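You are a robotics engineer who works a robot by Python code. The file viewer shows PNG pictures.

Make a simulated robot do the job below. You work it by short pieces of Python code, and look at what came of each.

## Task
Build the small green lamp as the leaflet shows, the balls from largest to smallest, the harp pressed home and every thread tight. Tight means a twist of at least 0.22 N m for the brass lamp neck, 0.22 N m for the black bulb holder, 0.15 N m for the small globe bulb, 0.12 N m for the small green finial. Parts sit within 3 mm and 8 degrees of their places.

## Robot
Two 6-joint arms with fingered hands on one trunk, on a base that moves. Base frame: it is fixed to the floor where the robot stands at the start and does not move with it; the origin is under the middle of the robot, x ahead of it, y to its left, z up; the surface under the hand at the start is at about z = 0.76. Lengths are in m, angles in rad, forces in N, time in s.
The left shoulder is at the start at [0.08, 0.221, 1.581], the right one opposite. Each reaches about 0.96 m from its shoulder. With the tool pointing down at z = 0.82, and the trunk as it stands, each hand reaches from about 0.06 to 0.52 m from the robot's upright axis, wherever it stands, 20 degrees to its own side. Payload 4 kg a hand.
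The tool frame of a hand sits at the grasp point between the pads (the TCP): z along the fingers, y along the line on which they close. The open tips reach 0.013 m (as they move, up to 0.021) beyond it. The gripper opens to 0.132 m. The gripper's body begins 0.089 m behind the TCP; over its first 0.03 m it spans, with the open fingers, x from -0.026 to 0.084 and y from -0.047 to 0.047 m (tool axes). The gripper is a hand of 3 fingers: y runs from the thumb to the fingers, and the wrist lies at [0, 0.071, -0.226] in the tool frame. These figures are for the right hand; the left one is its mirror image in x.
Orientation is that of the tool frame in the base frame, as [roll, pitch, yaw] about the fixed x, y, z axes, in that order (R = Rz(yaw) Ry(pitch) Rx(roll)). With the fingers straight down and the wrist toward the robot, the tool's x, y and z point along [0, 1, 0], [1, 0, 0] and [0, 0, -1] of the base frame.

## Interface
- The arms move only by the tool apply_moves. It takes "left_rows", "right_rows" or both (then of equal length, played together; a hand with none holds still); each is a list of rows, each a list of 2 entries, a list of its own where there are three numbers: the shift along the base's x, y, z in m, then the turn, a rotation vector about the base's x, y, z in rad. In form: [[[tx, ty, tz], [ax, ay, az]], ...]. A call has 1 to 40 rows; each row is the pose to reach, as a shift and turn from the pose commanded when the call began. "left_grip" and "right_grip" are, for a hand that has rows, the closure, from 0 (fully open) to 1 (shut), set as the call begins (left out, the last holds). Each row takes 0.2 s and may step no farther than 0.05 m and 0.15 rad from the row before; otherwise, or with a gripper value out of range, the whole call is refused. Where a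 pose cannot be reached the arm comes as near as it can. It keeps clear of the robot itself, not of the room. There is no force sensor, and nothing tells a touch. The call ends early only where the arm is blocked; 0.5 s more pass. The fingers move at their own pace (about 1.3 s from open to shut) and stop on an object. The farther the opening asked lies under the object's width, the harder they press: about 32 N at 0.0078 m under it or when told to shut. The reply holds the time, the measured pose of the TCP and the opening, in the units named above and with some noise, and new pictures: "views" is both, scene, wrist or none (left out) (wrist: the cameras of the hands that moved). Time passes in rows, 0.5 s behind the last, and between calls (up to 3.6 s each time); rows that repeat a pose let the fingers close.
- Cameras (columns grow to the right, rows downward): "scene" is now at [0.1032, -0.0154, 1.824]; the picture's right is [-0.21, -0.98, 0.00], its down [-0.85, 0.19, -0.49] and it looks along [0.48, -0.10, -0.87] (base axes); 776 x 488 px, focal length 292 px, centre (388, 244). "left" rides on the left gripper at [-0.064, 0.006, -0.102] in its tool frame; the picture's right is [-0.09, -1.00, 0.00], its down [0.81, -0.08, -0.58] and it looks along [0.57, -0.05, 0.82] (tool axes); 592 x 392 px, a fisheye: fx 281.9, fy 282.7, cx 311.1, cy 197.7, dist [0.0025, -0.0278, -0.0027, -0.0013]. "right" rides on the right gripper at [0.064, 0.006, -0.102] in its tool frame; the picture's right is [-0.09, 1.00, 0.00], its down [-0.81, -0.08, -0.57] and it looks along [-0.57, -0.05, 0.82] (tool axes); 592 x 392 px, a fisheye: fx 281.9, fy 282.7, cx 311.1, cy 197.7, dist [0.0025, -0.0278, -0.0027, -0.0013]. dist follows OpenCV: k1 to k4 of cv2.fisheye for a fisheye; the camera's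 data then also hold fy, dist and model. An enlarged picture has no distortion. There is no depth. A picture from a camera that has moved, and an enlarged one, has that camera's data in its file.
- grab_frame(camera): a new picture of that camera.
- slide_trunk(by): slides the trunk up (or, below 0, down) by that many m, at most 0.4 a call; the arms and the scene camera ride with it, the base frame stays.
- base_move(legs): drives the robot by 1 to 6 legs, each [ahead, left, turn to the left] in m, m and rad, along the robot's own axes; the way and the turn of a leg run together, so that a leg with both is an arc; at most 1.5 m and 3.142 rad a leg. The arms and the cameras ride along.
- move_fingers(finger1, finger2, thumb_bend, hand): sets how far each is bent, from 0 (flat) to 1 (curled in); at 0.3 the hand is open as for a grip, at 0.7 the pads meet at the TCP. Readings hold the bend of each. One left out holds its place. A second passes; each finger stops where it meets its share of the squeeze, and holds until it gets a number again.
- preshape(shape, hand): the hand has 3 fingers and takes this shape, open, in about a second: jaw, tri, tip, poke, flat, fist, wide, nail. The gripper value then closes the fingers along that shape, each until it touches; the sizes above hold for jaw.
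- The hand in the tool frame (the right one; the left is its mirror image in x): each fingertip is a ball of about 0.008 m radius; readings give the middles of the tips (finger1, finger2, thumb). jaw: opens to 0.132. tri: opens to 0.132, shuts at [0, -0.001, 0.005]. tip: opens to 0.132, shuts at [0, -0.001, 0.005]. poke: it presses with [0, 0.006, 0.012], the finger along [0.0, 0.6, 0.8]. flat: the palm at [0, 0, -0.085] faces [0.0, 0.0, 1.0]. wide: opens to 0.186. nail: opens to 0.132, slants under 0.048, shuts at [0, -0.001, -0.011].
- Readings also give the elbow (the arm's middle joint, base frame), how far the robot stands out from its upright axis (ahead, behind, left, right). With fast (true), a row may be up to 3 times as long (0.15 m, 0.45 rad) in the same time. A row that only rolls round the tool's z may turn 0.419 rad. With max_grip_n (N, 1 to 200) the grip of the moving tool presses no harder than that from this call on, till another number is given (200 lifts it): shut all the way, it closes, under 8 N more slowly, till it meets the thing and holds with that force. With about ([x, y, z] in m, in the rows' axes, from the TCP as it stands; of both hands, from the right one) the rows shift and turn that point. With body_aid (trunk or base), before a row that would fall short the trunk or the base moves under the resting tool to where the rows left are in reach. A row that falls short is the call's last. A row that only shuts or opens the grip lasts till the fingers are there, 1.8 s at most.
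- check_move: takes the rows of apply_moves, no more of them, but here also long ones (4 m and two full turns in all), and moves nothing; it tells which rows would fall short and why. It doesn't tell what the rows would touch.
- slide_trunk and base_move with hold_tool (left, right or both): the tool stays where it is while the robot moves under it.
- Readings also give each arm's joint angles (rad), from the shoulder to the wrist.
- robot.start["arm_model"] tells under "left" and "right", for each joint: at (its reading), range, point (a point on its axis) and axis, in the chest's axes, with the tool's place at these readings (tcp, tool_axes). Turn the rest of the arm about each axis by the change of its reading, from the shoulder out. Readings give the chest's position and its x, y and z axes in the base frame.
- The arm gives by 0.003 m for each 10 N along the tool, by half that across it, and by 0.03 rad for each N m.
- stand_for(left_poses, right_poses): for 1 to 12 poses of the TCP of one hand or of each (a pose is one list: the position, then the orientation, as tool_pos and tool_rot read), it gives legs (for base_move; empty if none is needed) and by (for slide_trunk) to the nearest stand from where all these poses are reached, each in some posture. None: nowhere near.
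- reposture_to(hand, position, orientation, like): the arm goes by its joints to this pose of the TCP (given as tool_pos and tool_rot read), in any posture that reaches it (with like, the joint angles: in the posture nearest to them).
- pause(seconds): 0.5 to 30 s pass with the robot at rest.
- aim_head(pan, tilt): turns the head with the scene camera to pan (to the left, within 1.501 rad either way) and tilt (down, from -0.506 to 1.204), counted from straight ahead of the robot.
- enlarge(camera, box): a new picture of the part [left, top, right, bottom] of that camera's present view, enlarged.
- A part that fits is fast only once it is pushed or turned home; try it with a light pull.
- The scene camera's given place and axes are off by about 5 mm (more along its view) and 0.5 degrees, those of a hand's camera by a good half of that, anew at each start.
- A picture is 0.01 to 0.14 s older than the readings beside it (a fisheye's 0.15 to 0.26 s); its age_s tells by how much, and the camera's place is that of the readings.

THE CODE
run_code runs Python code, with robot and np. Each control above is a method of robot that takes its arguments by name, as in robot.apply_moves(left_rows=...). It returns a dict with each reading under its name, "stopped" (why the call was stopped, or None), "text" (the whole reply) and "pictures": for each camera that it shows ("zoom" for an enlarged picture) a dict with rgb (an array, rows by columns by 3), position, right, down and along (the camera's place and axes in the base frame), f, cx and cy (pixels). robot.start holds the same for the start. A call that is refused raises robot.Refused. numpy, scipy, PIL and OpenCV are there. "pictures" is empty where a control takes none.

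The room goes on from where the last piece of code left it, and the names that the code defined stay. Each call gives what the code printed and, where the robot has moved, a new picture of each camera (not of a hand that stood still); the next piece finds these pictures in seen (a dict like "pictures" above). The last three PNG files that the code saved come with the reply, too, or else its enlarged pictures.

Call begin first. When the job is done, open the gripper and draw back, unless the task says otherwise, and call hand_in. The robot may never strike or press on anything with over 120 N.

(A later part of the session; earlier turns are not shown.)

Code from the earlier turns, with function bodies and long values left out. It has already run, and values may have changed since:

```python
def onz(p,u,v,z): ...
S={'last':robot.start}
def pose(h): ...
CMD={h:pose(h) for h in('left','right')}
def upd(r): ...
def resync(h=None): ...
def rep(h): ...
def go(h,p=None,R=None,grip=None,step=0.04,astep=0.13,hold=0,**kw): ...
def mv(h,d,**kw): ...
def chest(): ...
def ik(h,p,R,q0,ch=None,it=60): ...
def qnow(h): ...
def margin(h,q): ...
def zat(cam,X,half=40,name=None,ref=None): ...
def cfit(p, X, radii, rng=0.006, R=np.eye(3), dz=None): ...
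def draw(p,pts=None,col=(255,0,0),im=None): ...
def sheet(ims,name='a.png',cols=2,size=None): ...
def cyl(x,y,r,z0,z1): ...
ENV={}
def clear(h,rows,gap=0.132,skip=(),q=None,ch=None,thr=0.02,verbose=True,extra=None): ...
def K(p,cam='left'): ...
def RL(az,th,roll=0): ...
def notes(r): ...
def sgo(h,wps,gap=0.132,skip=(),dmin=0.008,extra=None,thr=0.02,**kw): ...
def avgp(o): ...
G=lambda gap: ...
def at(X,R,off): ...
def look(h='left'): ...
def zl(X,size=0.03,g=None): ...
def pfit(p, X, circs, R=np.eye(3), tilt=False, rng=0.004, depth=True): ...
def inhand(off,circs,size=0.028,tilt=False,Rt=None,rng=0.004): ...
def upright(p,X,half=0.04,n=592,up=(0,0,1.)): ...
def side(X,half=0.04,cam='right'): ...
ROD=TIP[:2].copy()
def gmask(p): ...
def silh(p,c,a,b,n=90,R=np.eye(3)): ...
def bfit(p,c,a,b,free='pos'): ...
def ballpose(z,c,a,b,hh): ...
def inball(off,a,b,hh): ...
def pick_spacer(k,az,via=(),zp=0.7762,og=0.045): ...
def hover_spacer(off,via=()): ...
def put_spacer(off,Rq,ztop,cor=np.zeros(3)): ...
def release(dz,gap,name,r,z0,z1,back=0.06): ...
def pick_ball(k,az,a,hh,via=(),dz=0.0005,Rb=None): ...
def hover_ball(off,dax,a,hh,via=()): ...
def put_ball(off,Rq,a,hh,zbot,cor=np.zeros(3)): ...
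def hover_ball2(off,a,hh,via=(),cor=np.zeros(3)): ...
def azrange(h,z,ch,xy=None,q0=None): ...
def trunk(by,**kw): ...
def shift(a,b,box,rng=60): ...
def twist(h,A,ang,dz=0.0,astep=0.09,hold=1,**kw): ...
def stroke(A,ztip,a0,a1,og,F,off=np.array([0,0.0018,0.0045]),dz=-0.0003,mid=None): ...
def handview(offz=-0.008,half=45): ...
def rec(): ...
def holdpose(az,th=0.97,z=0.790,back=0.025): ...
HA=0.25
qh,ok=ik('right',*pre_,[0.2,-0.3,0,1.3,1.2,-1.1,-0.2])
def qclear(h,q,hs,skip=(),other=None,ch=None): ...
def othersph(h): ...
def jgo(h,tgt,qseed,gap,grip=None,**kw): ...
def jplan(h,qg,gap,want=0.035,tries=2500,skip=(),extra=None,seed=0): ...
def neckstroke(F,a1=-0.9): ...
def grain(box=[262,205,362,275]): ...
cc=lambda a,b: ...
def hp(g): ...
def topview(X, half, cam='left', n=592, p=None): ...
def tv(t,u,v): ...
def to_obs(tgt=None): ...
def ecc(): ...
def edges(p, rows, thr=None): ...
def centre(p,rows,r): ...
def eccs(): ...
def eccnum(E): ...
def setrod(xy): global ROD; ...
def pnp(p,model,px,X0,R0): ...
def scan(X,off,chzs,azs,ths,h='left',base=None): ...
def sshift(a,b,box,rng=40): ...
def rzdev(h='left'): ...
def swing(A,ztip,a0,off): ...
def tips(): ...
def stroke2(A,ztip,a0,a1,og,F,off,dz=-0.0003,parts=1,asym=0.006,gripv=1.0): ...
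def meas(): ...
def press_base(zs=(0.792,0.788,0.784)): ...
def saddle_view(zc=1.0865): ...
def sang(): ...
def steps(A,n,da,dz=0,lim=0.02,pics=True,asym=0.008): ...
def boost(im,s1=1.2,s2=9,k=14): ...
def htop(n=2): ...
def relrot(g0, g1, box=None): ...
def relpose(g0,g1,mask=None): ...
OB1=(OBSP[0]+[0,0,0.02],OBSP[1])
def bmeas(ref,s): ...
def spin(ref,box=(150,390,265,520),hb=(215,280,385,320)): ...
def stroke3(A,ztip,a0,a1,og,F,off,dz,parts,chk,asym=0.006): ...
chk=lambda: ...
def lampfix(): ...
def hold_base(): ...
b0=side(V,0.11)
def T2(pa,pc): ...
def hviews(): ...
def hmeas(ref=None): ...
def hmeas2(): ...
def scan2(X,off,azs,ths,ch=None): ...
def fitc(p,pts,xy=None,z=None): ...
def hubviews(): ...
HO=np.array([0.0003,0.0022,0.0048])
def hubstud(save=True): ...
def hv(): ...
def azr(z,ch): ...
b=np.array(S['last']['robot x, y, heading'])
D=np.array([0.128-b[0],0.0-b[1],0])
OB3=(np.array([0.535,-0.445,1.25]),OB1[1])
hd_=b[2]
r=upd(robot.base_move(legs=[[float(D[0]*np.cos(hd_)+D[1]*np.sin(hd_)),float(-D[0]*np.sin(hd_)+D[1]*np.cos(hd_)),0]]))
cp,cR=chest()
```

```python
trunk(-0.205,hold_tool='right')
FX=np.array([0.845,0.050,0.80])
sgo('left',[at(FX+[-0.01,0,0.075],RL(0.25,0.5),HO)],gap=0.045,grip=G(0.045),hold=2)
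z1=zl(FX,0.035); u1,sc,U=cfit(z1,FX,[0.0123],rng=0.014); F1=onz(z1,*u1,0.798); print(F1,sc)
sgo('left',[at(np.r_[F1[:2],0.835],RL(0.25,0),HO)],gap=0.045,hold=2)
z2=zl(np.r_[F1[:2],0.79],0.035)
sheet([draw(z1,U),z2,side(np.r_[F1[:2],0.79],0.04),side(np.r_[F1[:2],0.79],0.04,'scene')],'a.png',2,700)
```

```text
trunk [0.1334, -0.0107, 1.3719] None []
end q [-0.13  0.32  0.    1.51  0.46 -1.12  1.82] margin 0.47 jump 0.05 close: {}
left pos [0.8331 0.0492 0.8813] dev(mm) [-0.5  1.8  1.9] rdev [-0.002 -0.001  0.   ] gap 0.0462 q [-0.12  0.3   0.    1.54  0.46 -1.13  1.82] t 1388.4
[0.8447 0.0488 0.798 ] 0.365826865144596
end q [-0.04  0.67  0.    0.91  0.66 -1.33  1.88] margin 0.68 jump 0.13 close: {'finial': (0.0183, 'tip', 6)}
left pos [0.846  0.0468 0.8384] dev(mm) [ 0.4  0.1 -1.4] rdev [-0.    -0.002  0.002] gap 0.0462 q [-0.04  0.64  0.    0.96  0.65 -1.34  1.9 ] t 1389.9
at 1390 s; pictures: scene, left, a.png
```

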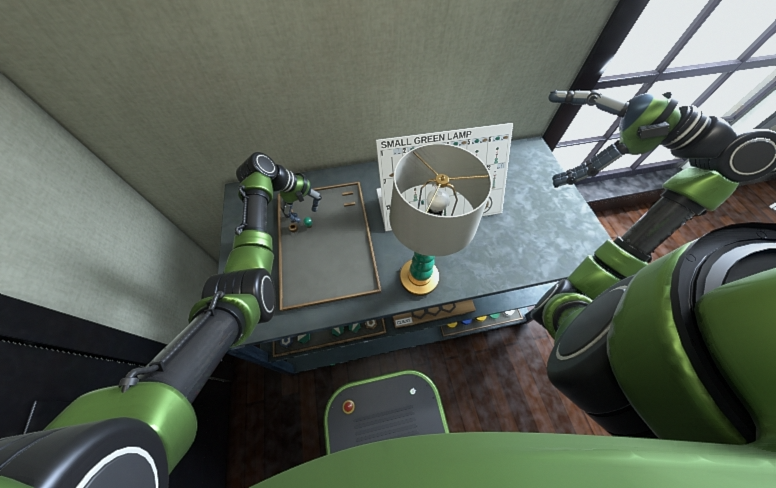

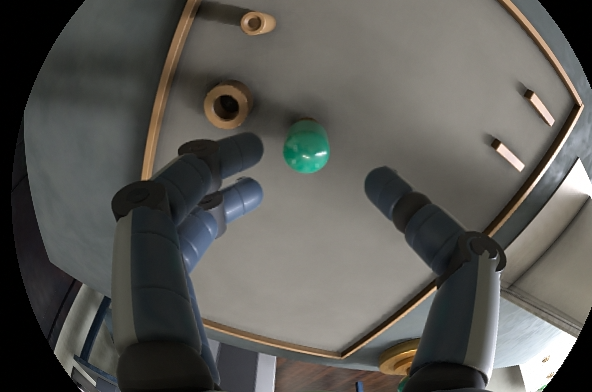

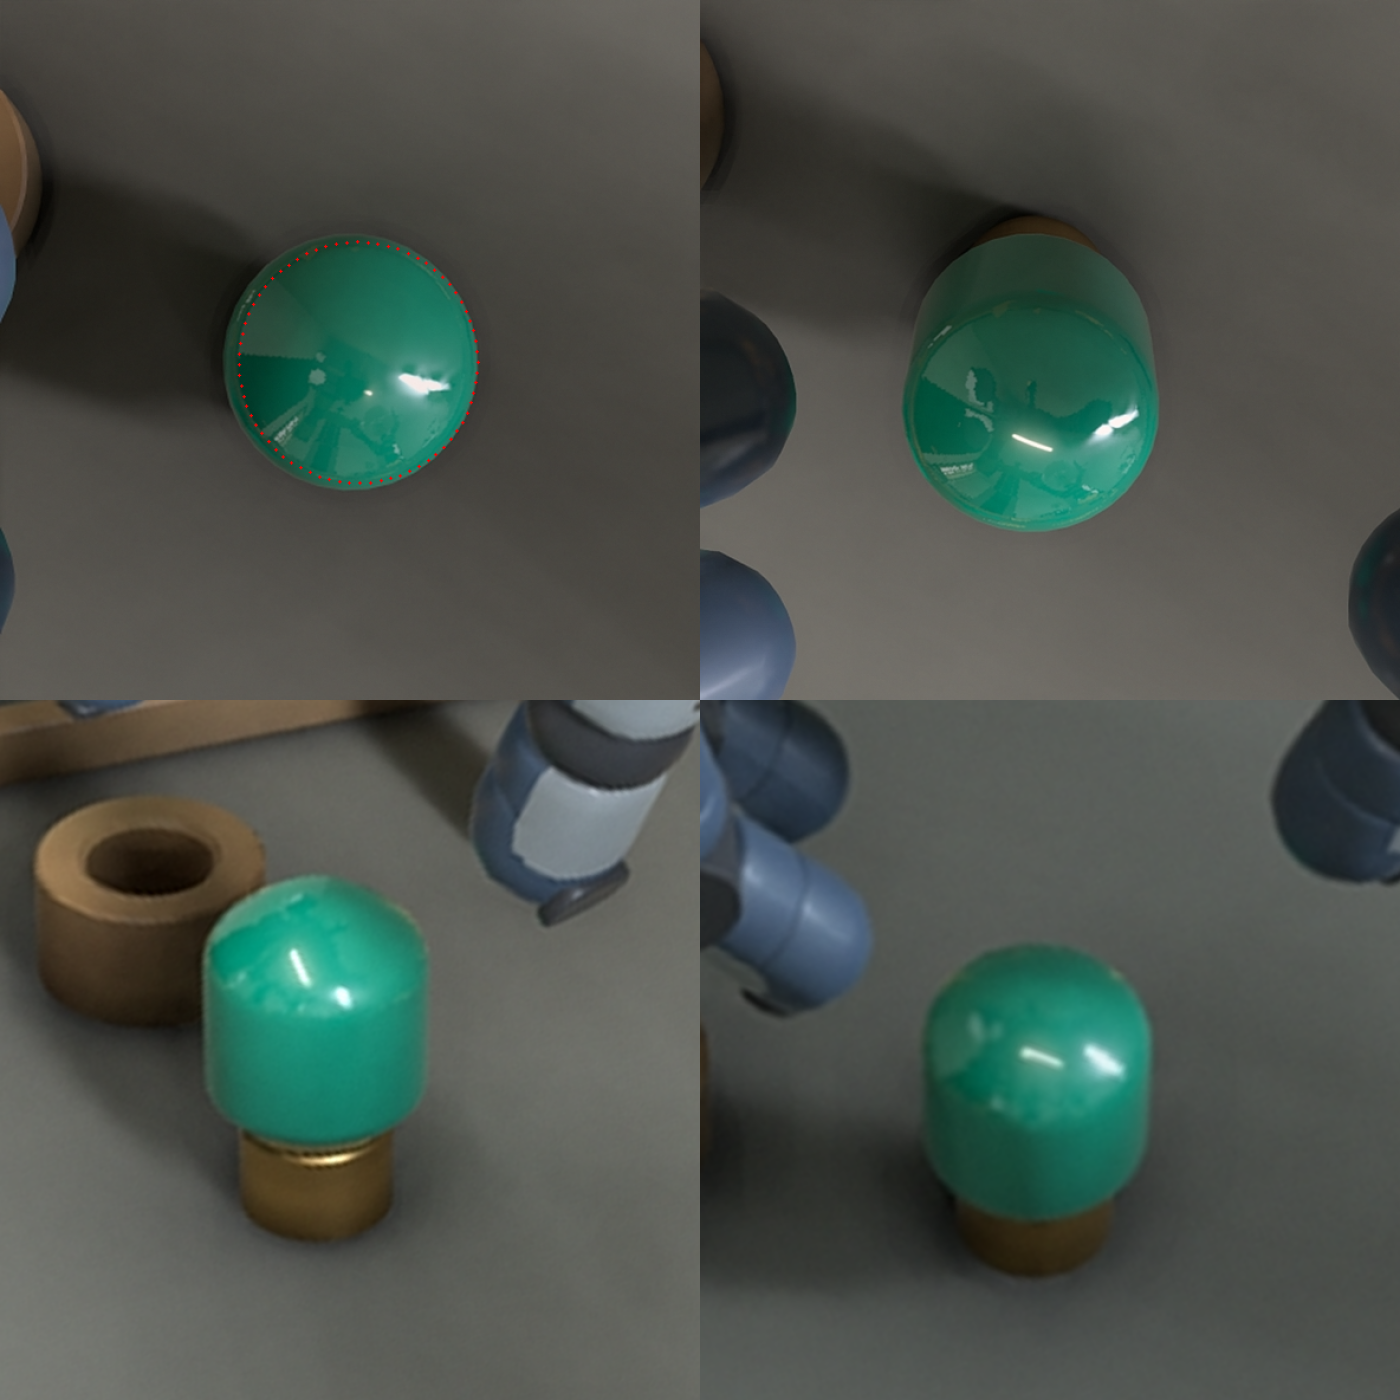

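```python
k1=z1['rgb'].shape[1]/700; k2=z2['rgb'].shape[1]/700
Fa=onz(z1,351*k1,362*k1,0.799); Fb=onz(z2,331*k2,405*k2,0.799); print(Fa,Fb)
FC=np.r_[(Fa[:2]+Fb[:2])/2,0.792]; FO=np.array([0,0.0012,0.0045]); Rf=RL(0.25,0)
g=look(); bias=CMD['left'][0]-S['tp'][0]; print(bias); bias[2]=0
ENV.pop('finial'); ENV['bulb']=cyl(0.848,0.101,0.014,0.76,0.785)
sgo('left',[at(FC+bias,Rf,FO)],gap=0.045,dmin=0.002,step=0.012,hold=2)
a0=zl(FC,0.035); b0=side(FC,0.04,'scene')
r=go('left',grip=1.0,hold=4,max_grip_n=8,check=False); print(tips())
mv('left',[0,0,0.03],step=0.008,hold=1); print(tips())
sheet([a0,b0,zl(FC+[0,0,0.03],0.035),side(FC+[0,0,0.025],0.04)],'a.png',2,600)
```

```text
[0.8446 0.0496 0.799 ] [0.8437 0.0501 0.799 ]
[-0.001  -0.0006  0.0009]
end q [-0.04  0.69  0.    0.74  0.69 -1.21  1.79] margin 0.7 jump 0.1 close: {'table': (0.0195, 'tip', 2), 'bulb': (0.0011, 'tip', 2), 'floor': (0.0165, 'tip', 2)}
Traceback (most recent call last):
  File "code208", line 6, in <module>
    sgo('left',[at(FC+bias,Rf,FO)],gap=0.045,dmin=0.002,step=0.012,hold=2)
    ~~~^^^^^^^^^^^^^^^^^^^^^^^^^^^^^^^^^^^^^^^^^^^^^^^^^^^^^^^^^^^^^^^^^^^
  File "code29", line 24, in sgo
    if not c or c['d']<dmin or c['jump']>0.5: raise Abort('plan not clear')
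                                              ^^^^^^^^^^^^^^^^^^^^^^^^^^^^^
Abort: plan not clear
at 1390 s; pictures: none, as the robot has not moved
```

```python
FC[2]=0.793; Rf=RL(0.5,0)
go('left',grip=G(0.036),hold=1,quiet=True)
sgo('left',[at(FC+bias+[0,0,0.035],Rf,FO),at(FC+bias,Rf,FO)],gap=0.036,dmin=0.005,step=0.012,hold=2)
a0=zl(FC,0.035); b0=side(FC,0.04,'scene')
sheet([a0,b0,side(FC,0.04)],'a.png',2,600)
```

```text
end q [-0.05  0.62  0.    0.87  0.61 -1.1   2.05] margin 0.71 jump 0.06 close: {'bulb': (0.0053, 'tip', 6), 'floor': (0.0175, 'tip', 6)}
left pos [0.8434 0.0495 0.7967] dev(mm) [-0.4  1.3 -0.8] rdev [ 0.001 -0.006 -0.   ] gap 0.0357 q [-0.05  0.59  0.    0.92  0.6  -1.11  2.06] t 1392.9
at 1393 s; pictures: scene, left, a.png
```

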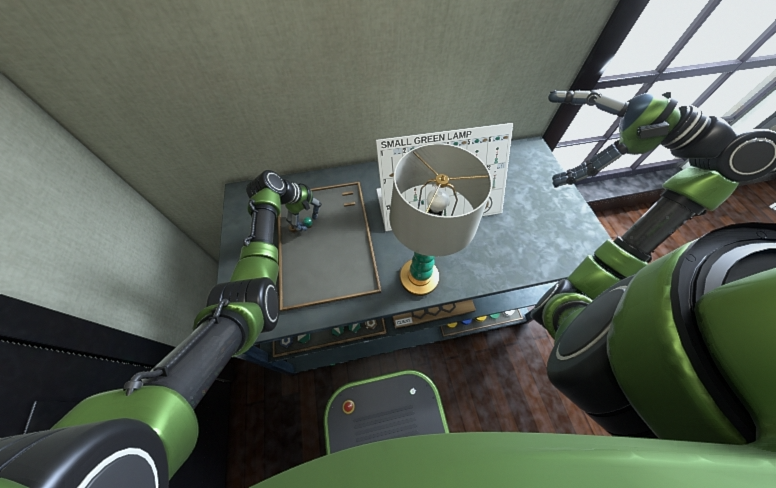

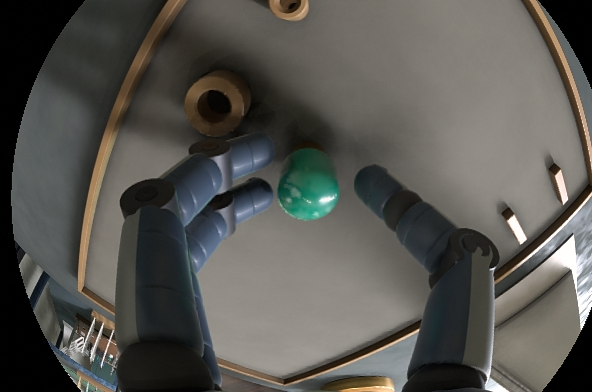

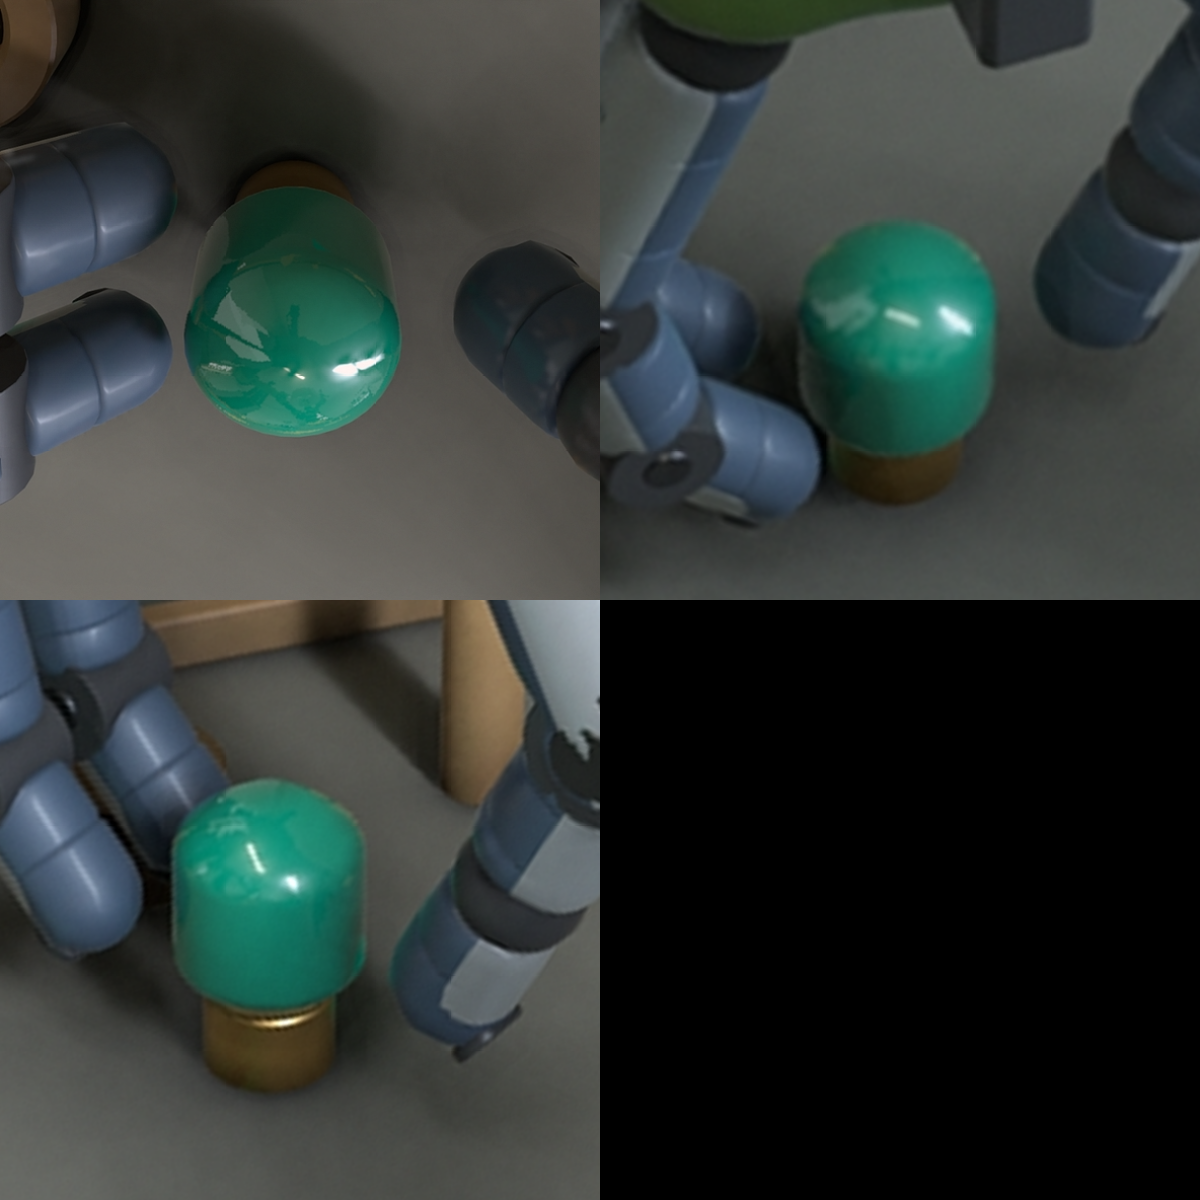

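```python
mv('left',Rf@[0,0.0013,0],hold=1,quiet=True)
r=go('left',grip=1.0,hold=4,max_grip_n=8,check=False); print(tips())
mv('left',[0,0,0.04],step=0.008,hold=1); print(tips()); a1=side(FC+[0,0,0.035],0.04); a2=zl(FC+[0,0,0.04],0.035)
FB=FO+[0,0,0.0255]
held=np.array([np.r_[0,0.001,0.004,0.013],np.r_[0,0.001,0.021,0.009]])
sgo('left',[(np.array([0.72,0.0,1.07]),RL(0.1,0.1))],gap=0.025,extra=held)
trunk(1.58-chest()[0][2],hold_tool='right')
sheet([a1,a2],'a.png',2,600)
z=K(zat('scene',np.r_[ROD,1.215],33),'scene'); a=side(np.r_[ROD,1.215],0.03); c=upright(z,np.r_[ROD,1.215],0.03)
sheet([a,c],'b.png',2,600)
```

```text
left pos [0.8437 0.0491 0.7953] dev(mm) [ 0.6 -0.2 -2.2] rdev [ 0.002 -0.006 -0.   ] gap 0.0178 q [-0.05  0.59  0.    0.92  0.6  -1.11  2.06] t 1395.6
[[-0.0119  0.0165  0.0048]
 [ 0.0122  0.0179  0.0053]
 [-0.0002 -0.0172  0.0042]]
left pos [0.8424 0.05   0.8374] dev(mm) [-0.7  0.7 -0.1] rdev [ 0.002 -0.006 -0.   ] gap 0.0186 q [-0.05  0.57  0.    1.07  0.57 -1.22  2.14] t 1397.1
[[-0.0122  0.0165  0.0048]
 [ 0.0118  0.0182  0.0049]
 [-0.0002 -0.0172  0.0042]]
end q [-0.18  0.52  0.    1.88  0.65 -1.93  2.3 ] margin 0.07 jump 0.07 close: {}
left pos [0.7207 0.0019 1.0711] dev(mm) [0.7 1.9 1.1] rdev [0.001 0.    0.001] gap 0.0185 q [-0.18  0.52  0.    1.91  0.66 -1.95  2.31] t 1399.2
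trunk [0.1343, -0.0109, 1.5768] None []
at 1403 s; pictures: scene, left, a.png, b.png
```

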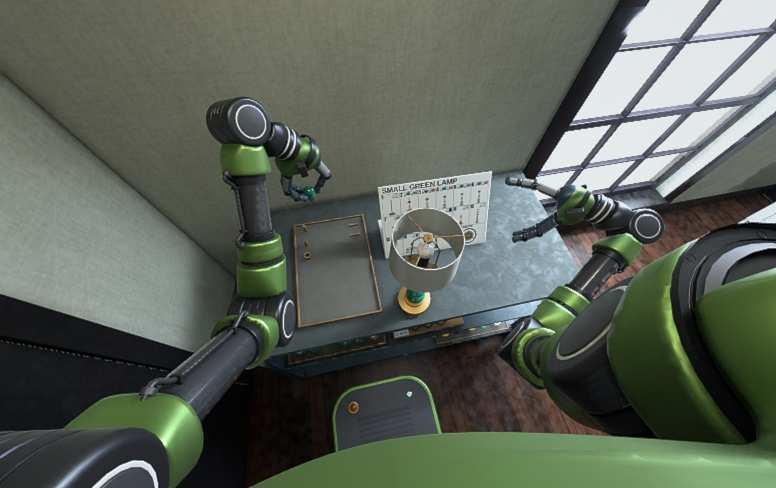

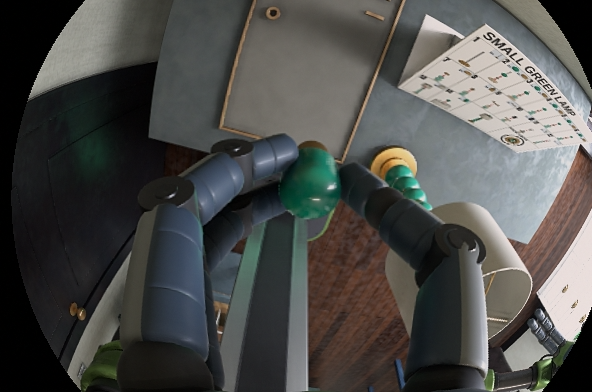

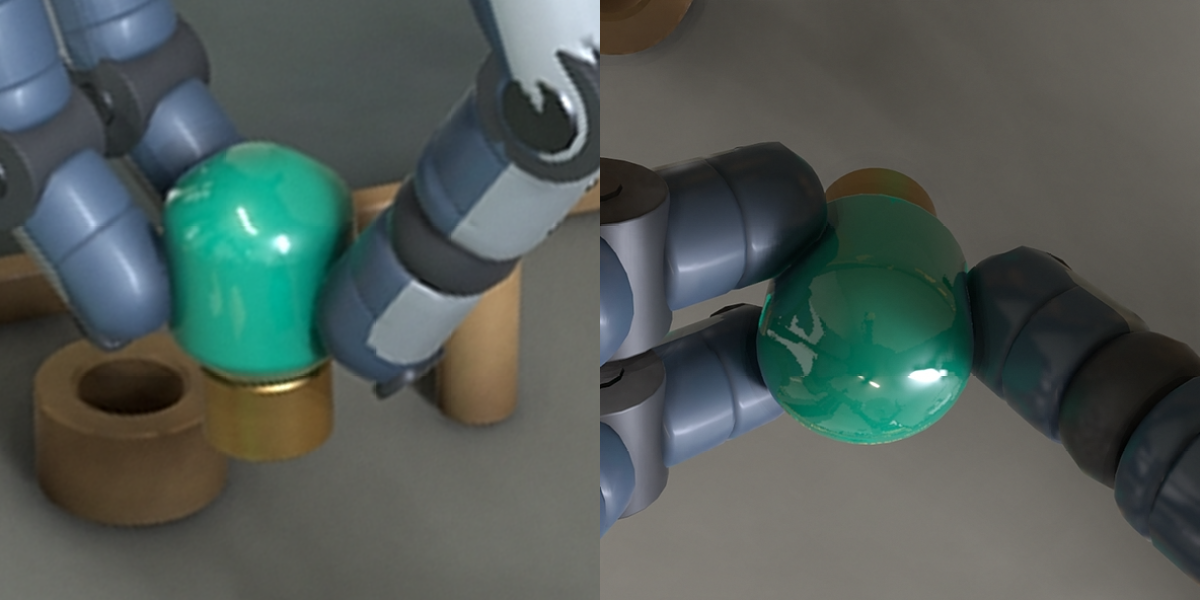

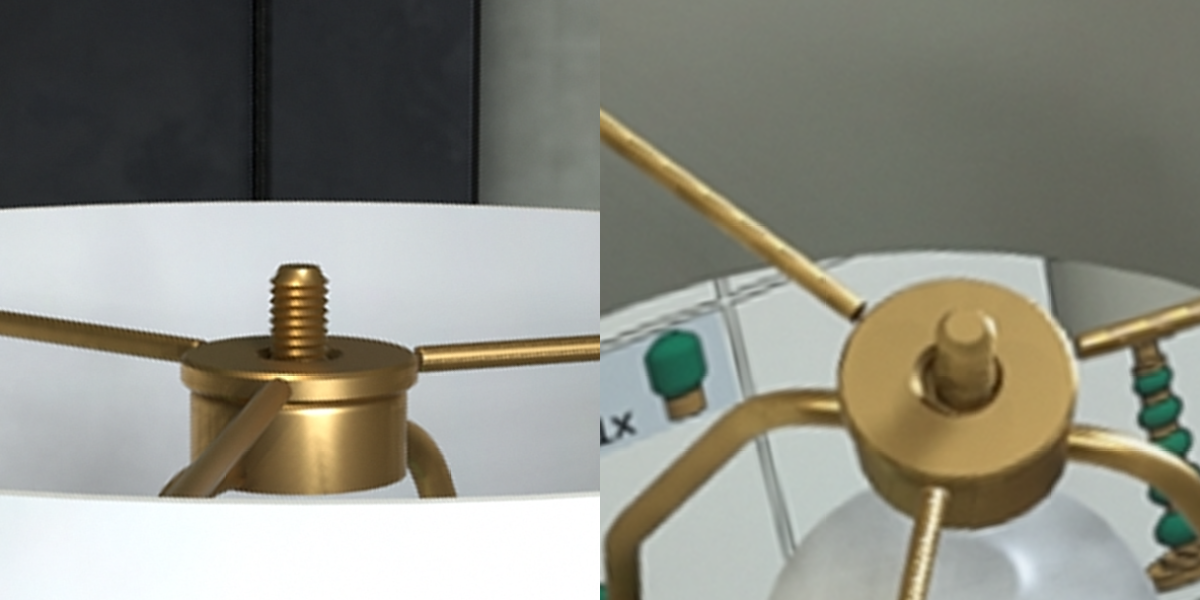

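```python
STH=np.r_[ROD,1.221]
sgo('left',[at(STH+[0.03,0.05,0.022],RL(0.1,0.03),FB),at(STH+[0,0,0.011],RL(0.1,0),FB)],gap=0.025,extra=held,dmin=0.004,step=0.025,hold=2)
def fviews(dz=0.013,half=0.03):
    Xv=np.r_[ROD,1.215+dz]; a=side(Xv,half); c=side(Xv,half,'scene'); b=zl(Xv,0.025); sheet([a,c,b],'a.png',2,700); return a,c,b
a,c,b=fviews(0.025,0.04); print(a['right'],c['right'],c['along'])
```

```text
end q [-0.77  0.52  0.    1.84  0.38 -1.74  2.73] margin 0.07 jump 0.03 close: {'stK': (0.01, 'held', 19), 'shadeT': (0.015, 'held', 19)}
left pos [ 0.5509 -0.2411  1.2619] dev(mm) [-1.2  0.3 -0.1] rdev [-0.004 -0.005  0.002] gap 0.018 q [-0.78  0.51  0.    1.87  0.37 -1.74  2.74] t 1406.5
[ 0.9983 -0.0587  0.    ] [-0.5334 -0.8459  0.    ] [ 0.4645 -0.2929 -0.8357]
at 1407 s; pictures: scene, left, a.png
```

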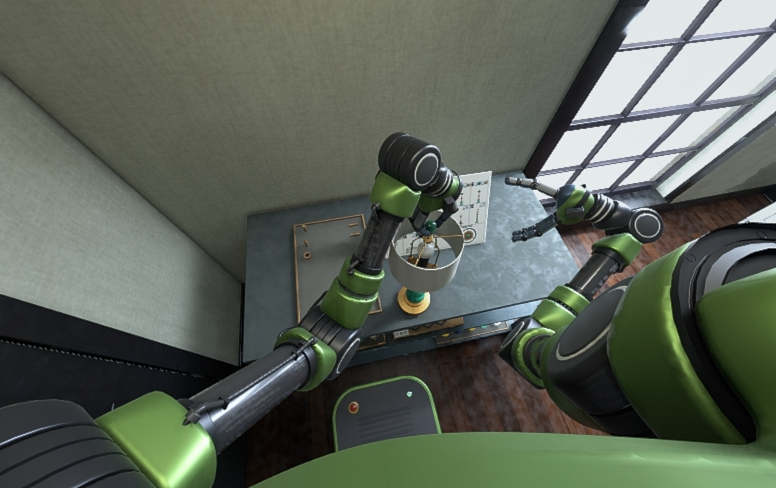

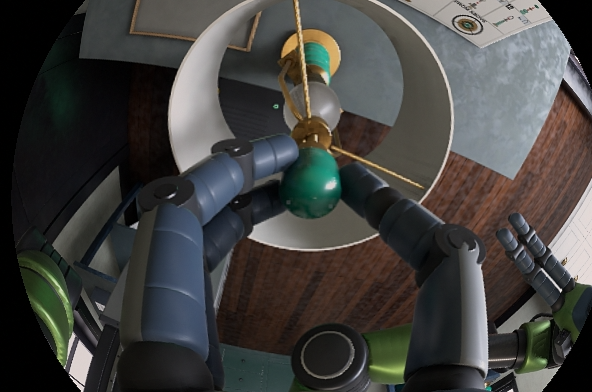

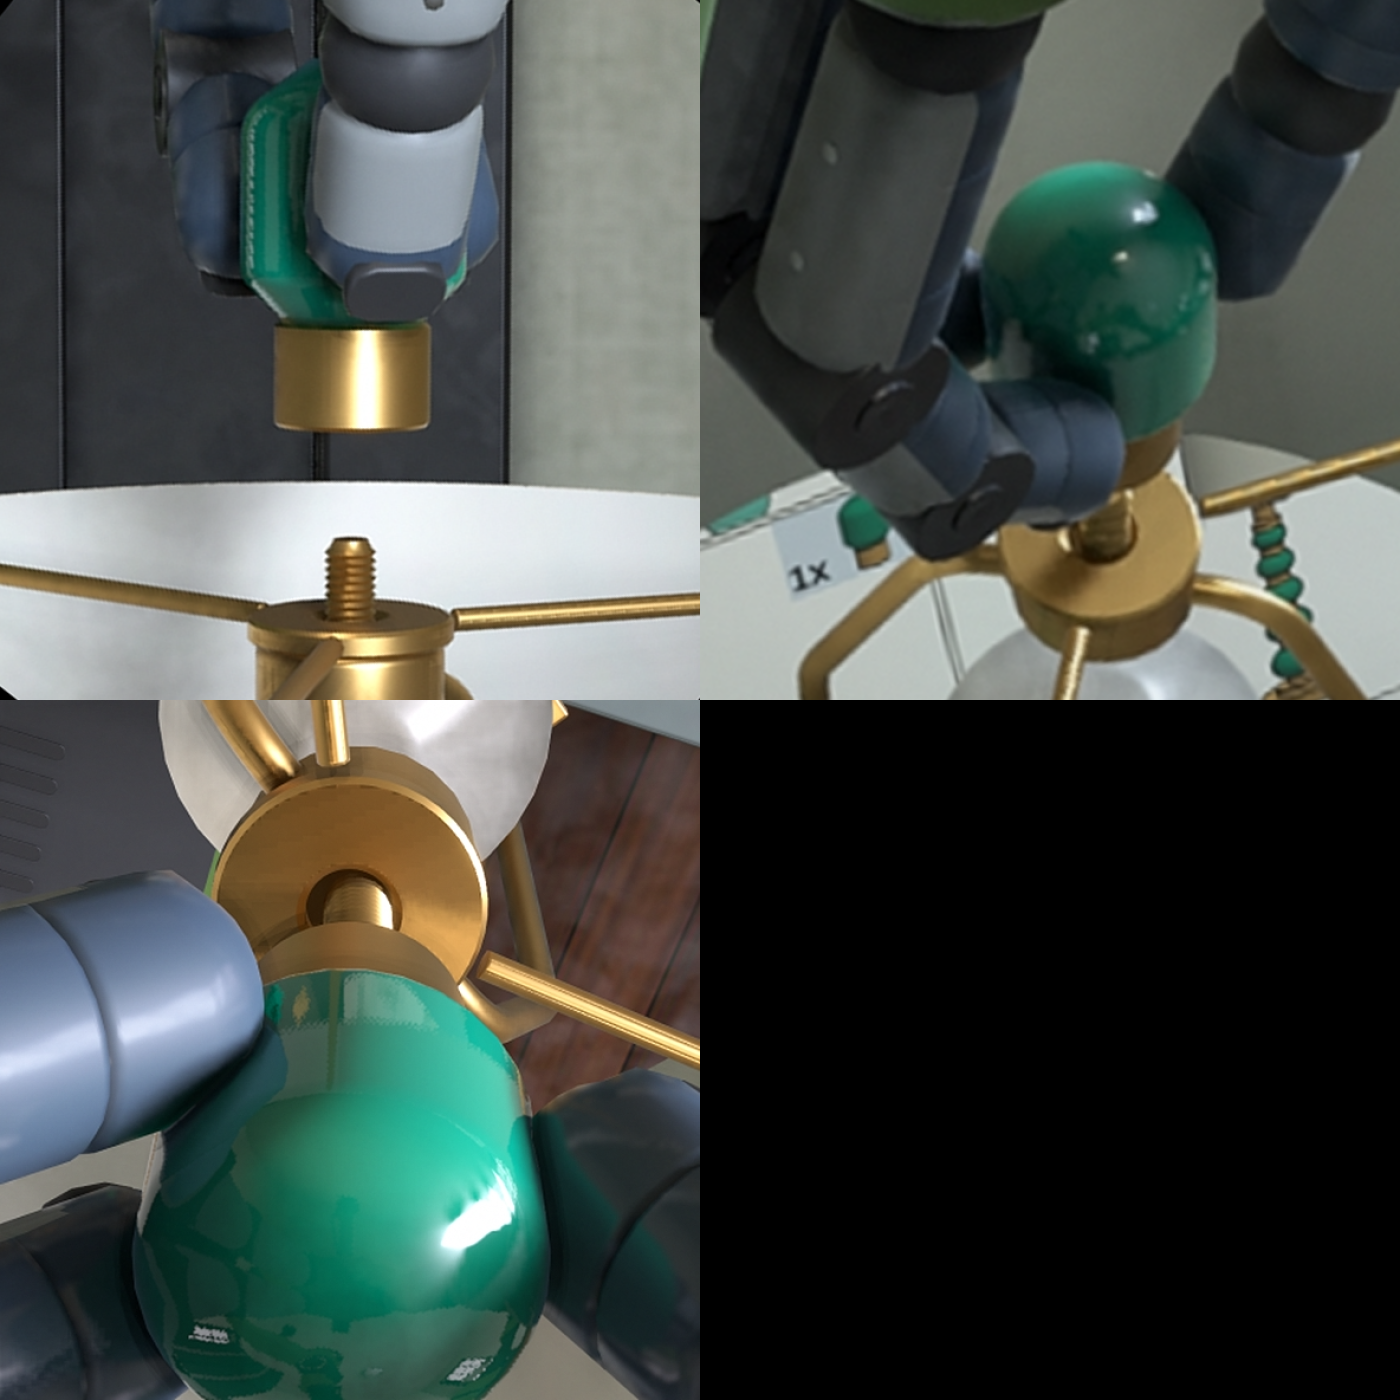

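```python
mv('left',[0,0,-0.0105],step=0.005,hold=1); Xv=np.r_[ROD,1.225]; ims=[side(Xv,0.025),zl(Xv,0.025)]
z00=pose('left')[0][2]-CMD['left'][0][2]
for i in range(5):
    mv('left',[0,0,-0.002],hold=1)
    if i==1: ims.append(side(Xv,0.025))
    if pose('left')[0][2]-CMD['left'][0][2]>0.0026: break
ims.append(side(Xv,0.025)); print(tips())
sheet(ims,'a.png',2,600)
```

```text
left pos [ 0.553  -0.2415  1.2516] dev(mm) [ 0.9 -0.1  0.1] rdev [-0.004 -0.005  0.002] gap 0.018 q [-0.78  0.49  0.    1.86  0.37 -1.72  2.72] t 1407.5
left pos [ 0.551  -0.2413  1.2498] dev(mm) [-1.1  0.1  0.3] rdev [-0.004 -0.005  0.002] gap 0.018 q [-0.78  0.49  0.    1.86  0.37 -1.72  2.72] t 1408.1
left pos [ 0.5509 -0.2415  1.2476] dev(mm) [-1.2 -0.1  0.1] rdev [-0.004 -0.005  0.002] gap 0.018 q [-0.78  0.48  0.    1.86  0.37 -1.71  2.72] t 1408.6
left pos [ 0.5502 -0.2418  1.2449] dev(mm) [-1.9 -0.4 -0.6] rdev [-0.004 -0.005  0.002] gap 0.018 q [-0.78  0.48  0.    1.85  0.37 -1.71  2.72] t 1409.2
left pos [ 0.5511 -0.2429  1.2433] dev(mm) [-1.  -1.5 -0.2] rdev [-0.004 -0.003  0.002] gap 0.0178 q [-0.78  0.48  0.    1.85  0.37 -1.7   2.72] t 1409.8
left pos [ 0.5512 -0.2427  1.2431] dev(mm) [-0.9 -1.3  1.6] rdev [-0.004 -0.005  0.002] gap 0.0178 q [-0.77  0.48  0.    1.85  0.37 -1.7   2.72] t 1410.3
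[[-0.0116  0.0151  0.0051]
 [ 0.0118  0.0182  0.0049]
 [ 0.0007 -0.0178  0.0035]]
at 1410 s; pictures: scene, left, a.png
```

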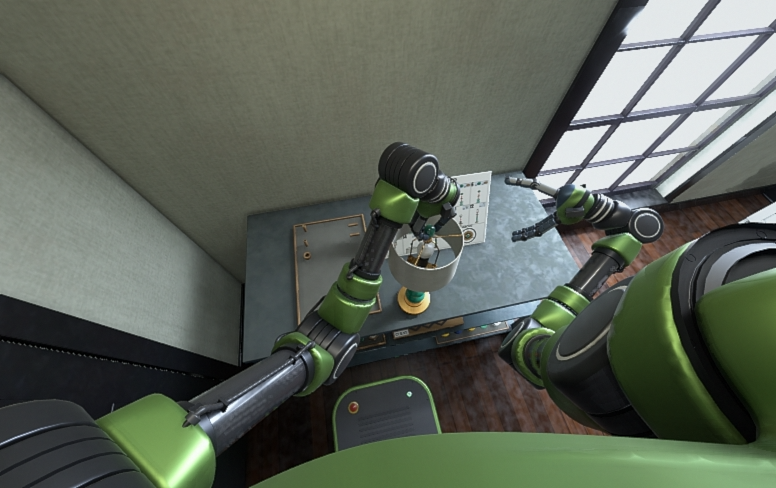

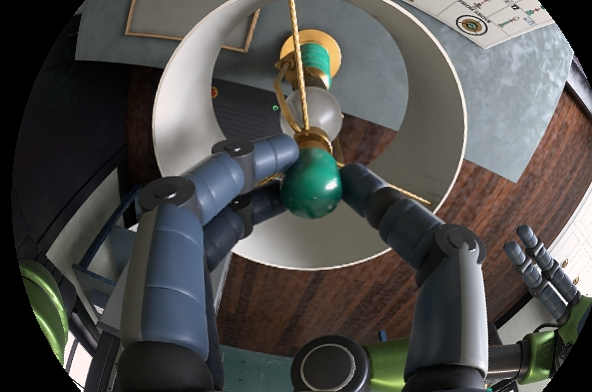

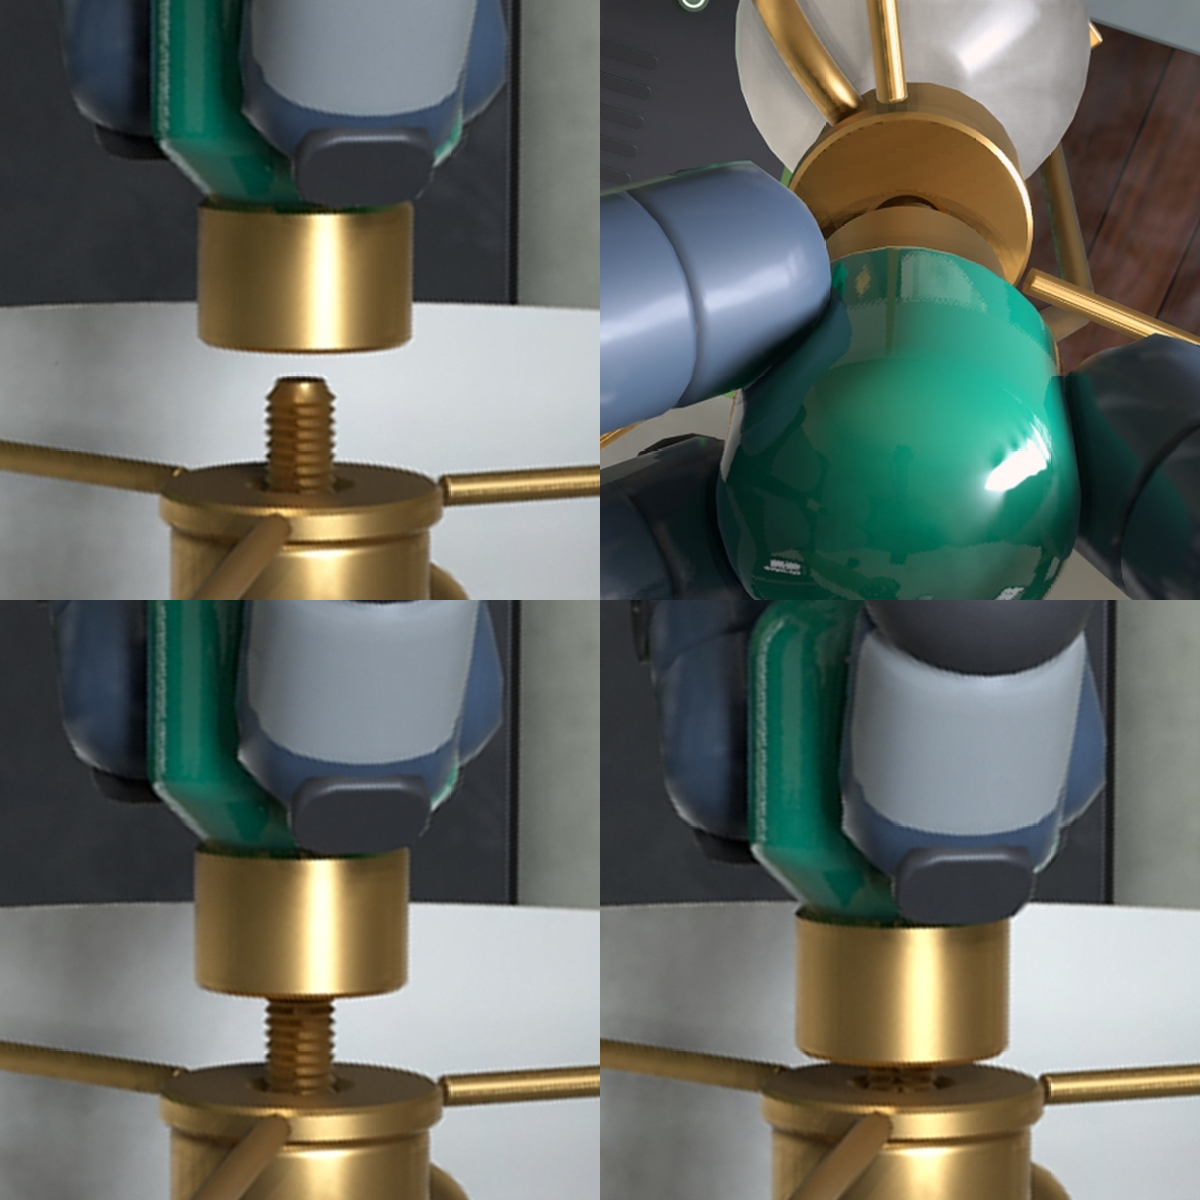

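```python
f0=ims[-1]
def fmeas():
    s=side(Xv,0.025); a,v=sshift(f0,s,(190,405,300,462),50); b,w=sshift(f0,s,(150,480,250,590),50); k=0.05/592*1000
    print('   finial down %.2f mm, sideways %.2f (%.2f) hub'%((a[1]-b[1])*k,(a[0]-b[0])*k,v),np.round(b*k,2),w); return s,(a[1]-b[1])*k,b[0]*k
p,R=CMD['left']; AX=(p+R@FO)[:2]; ZF=(p+R@FO)[2]+0.001; print(AX,ZF)
twist('left',AX,-0.65,dz=0); s1,_,_=fmeas()
go('left',grip=G(0.038),hold=2,check=False,quiet=True); s2,last,_=fmeas(); b=zl(Xv+[0,0,0.01],0.03)
for i in range(3):
    stroke2(AX,ZF-last/1000,0.38,-0.57,0.038,7,FO,dz=-0.00015); s,dn,sd=fmeas(); last=dn
    if abs(sd)>2.5: break
sheet([s1,s2,b,s],'a.png',2,600)
```

```text
[ 0.552  -0.2402] 1.238
left pos [ 0.5507 -0.2417  1.2427] dev(mm) [-0.7 -0.5  1.2] rdev [-0.004 -0.001  0.001] gap 0.0176 q [-0.72  0.56  0.    1.71  0.72 -1.92  2.22] t 1412.4
   finial down 0.02 mm, sideways -0.20 (0.98) hub [0.3  0.17] 0.98
   finial down 0.10 mm, sideways -0.10 (0.98) hub [-0.05  0.17] 0.99
tips y [ 16.6  18.3 -16.3] [ 16.6  17.4 -16.9] x [-12.4  12.6   0.4] dev [-0.2 -1.3  0.8] rz [np.float64(-0.0036)] open -0.0026
   finial down 0.13 mm, sideways -0.22 (0.95) hub [-0.12  0.17] 0.99
tips y [ 15.3  17.2 -18.1] [ 15.   16.7 -18.1] x [-12.5  11.9  -0.1] dev [-0.3 -0.6  0.3] rz [np.float64(0.0014)] open 0.0014
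   finial down 0.10 mm, sideways -0.28 (0.91) hub [-0.    0.17] 0.99
tips y [ 15.9  18.3 -17.9] [ 14.3  17.  -18. ] x [-12.7  11.3   0.1] dev [-0.5 -1.2  0.2] rz [np.float64(0.0014)] open 0.0014
   finial down 0.07 mm, sideways -0.29 (0.87) hub [-0.12  0.17] 0.99
at 1438 s; pictures: scene, left, a.png
```

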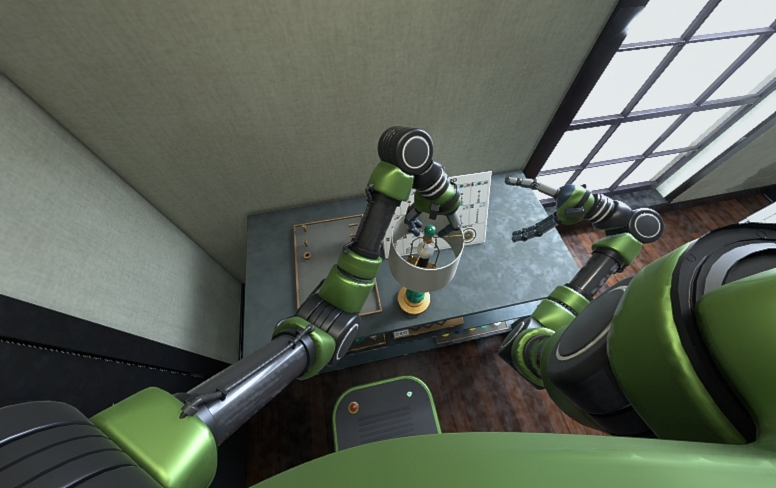

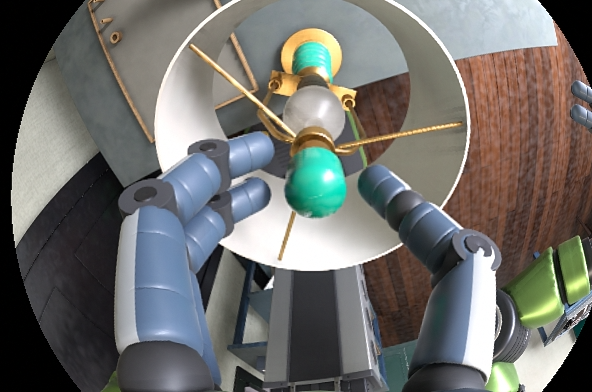

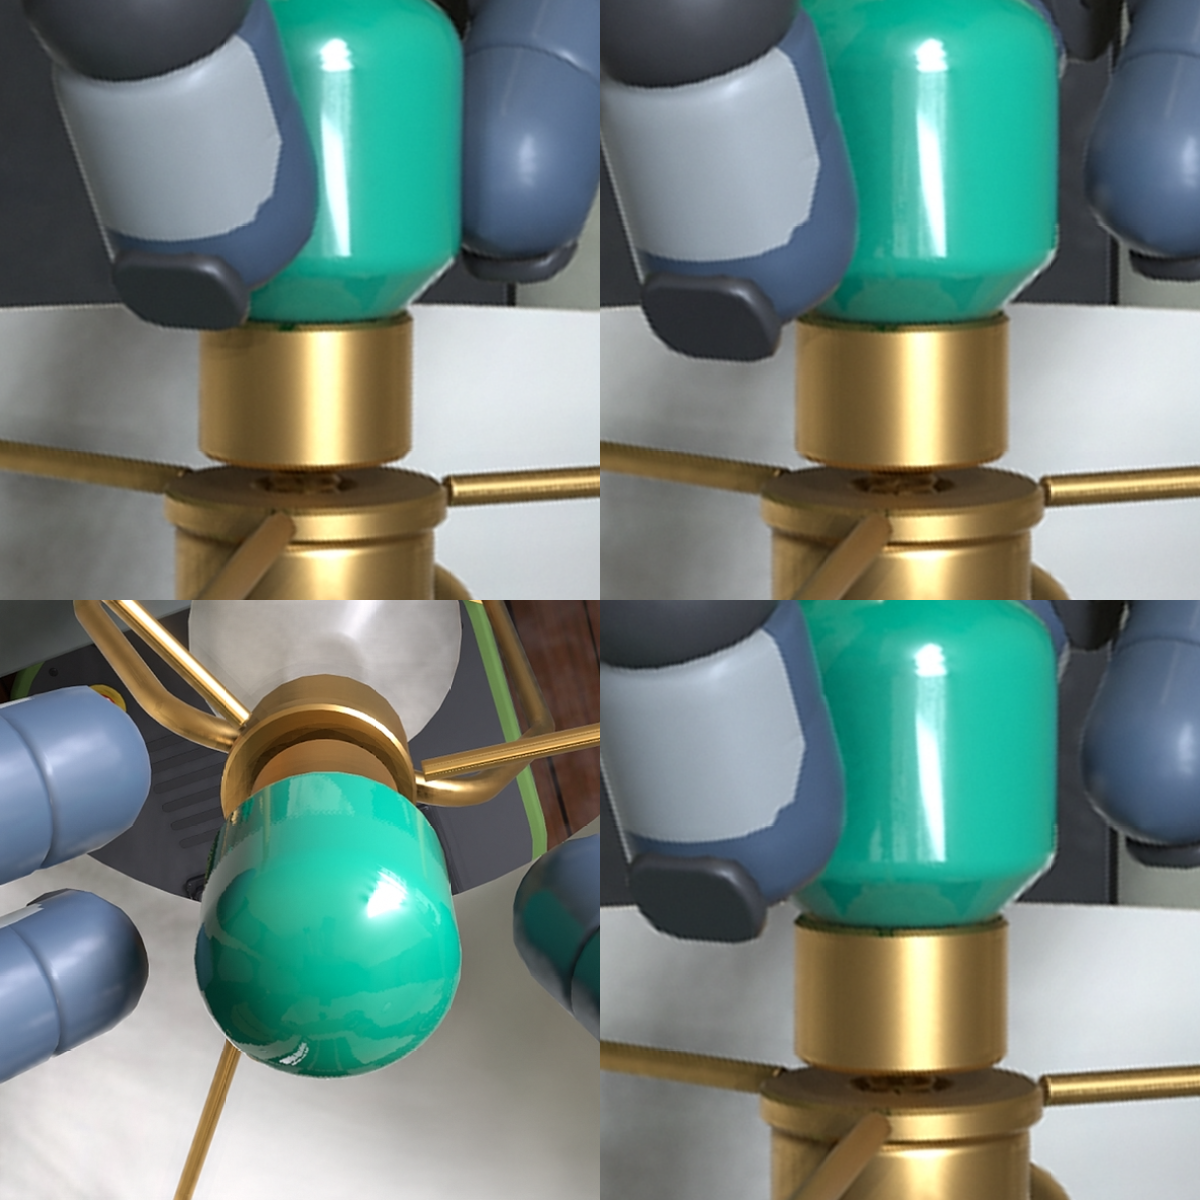

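```python
def fmeas():
    s=side(Xv,0.025); a,v=sshift(s2,s,(290,312,395,345),40); b,w=sshift(s2,s,(150,500,440,560),40); k=0.05/592*1000
    sp,u=sshift(s2,s,(160,520,260,590),40)
    print('   finial down %.2f mm, sideways %.2f (%.2f) hub'%((a[1]-b[1])*k,(a[0]-b[0])*k,v),np.round(b*k,2),w,'spoke %.2f'%((sp[0]-b[0])*k)); return s,(a[1]-b[1])*k,b[0]*k,(sp[0]-b[0])*k
s,last,_,_=fmeas()
for i in range(9):
    stroke2(AX,ZF-last/1000,0.38,-0.57,0.038,7,FO,dz=-0.00015); s,dn,sd,sp=fmeas(); d=dn-last; last=dn
    if abs(sd)>2.5 or abs(sp)>0.5 or dn>2.1: break
sheet([s2,s],'a.png',2,600)
```

```text
finial down 0.46 mm, sideways 0.01 (1.00) hub [-0.09 -0.09] 1.0 spoke 0.02
tips y [ 16.7  16.5 -17.7] [ 15.1  16.5 -17.7] x [-12.3  11.7   0.6] dev [-1.7 -0.2  0.7] rz [np.float64(0.0024)] open 0.0024
   finial down 0.62 mm, sideways -0.05 (0.99) hub [ 0.05 -0.07] 1.0 spoke 0.01
tips y [ 16.4  17.1 -18.4] [ 14.9  16.9 -18.4] x [-11.5  11.7  -0.2] dev [-1.  -1.7  0.5] rz [np.float64(0.0024)] open 0.0024
   finial down 0.76 mm, sideways -0.01 (1.00) hub [-0.02 -0.1 ] 1.0 spoke -0.00
tips y [ 16.3  16.6 -18.6] [ 14.3  16.6 -18.6] x [-11.   11.7   0.2] dev [-0.3 -1.   0.1] rz [np.float64(0.0024)] open 0.0024
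   finial down 0.92 mm, sideways -0.00 (0.99) hub [-0.05 -0.01] 0.99 spoke 0.00
tips y [ 15.8  17.2 -18.7] [ 14.1  16.4 -18.7] x [-12.2  12.3   0.1] dev [-1.3 -0.1  0.5] rz [np.float64(0.0044)] open 0.0004
   finial down 1.06 mm, sideways -0.02 (0.99) hub [-0.02 -0.12] 0.99 spoke 0.02
tips y [ 16.   17.9 -18.9] [ 15.3  17.6 -17.8] x [-12.2  12.1   0.2] dev [-0.8 -1.1 -0.1] rz [np.float64(0.0034)] open 0.0034
   finial down 1.22 mm, sideways -0.01 (1.00) hub [ 0.02 -0.12] 0.99 spoke 0.02
tips y [ 14.8  16.9 -17.3] [ 14.4  16.8 -17.3] x [-11.5  11.4   0. ] dev [-0.5 -0.3 -1.8] rz [np.float64(-0.0016)] open -0.0016
   finial down 1.36 mm, sideways -0.01 (1.00) hub [ 0.05 -0.02] 1.0 spoke 0.02
tips y [ 16.8  18.3 -16.9] [ 15.6  16.1 -17.4] x [-11.7  11.7  -0.4] dev [0.2 0.  0.1] rz [np.float64(0.0034)] open 0.0044
   finial down 1.51 mm, sideways -0.01 (1.00) hub [ 0.04 -0.08] 0.99 spoke -0.02
tips y [ 14.1  17.5 -19. ] [ 14.2  16.5 -19. ] x [-12.5  11.9  -0.1] dev [-1.4 -0.3 -0.3] rz [np.float64(0.0034)] open 0.0024
   finial down 1.66 mm, sideways -0.03 (0.99) hub [ 0.05 -0.08] 0.99 spoke 0.00
tips y [ 16.1  17.4 -18.4] [ 14.8  17.4 -18.9] x [-12.1  11.9   0.5] dev [-0.6 -0.8  0.1] rz [np.float64(0.0034)] open 0.0024
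   finial down 1.81 mm, sideways -0.01 (1.00) hub [ 0.05 -0.1 ] 1.0 spoke 0.02
at 1512 s; pictures: scene, a.png
```

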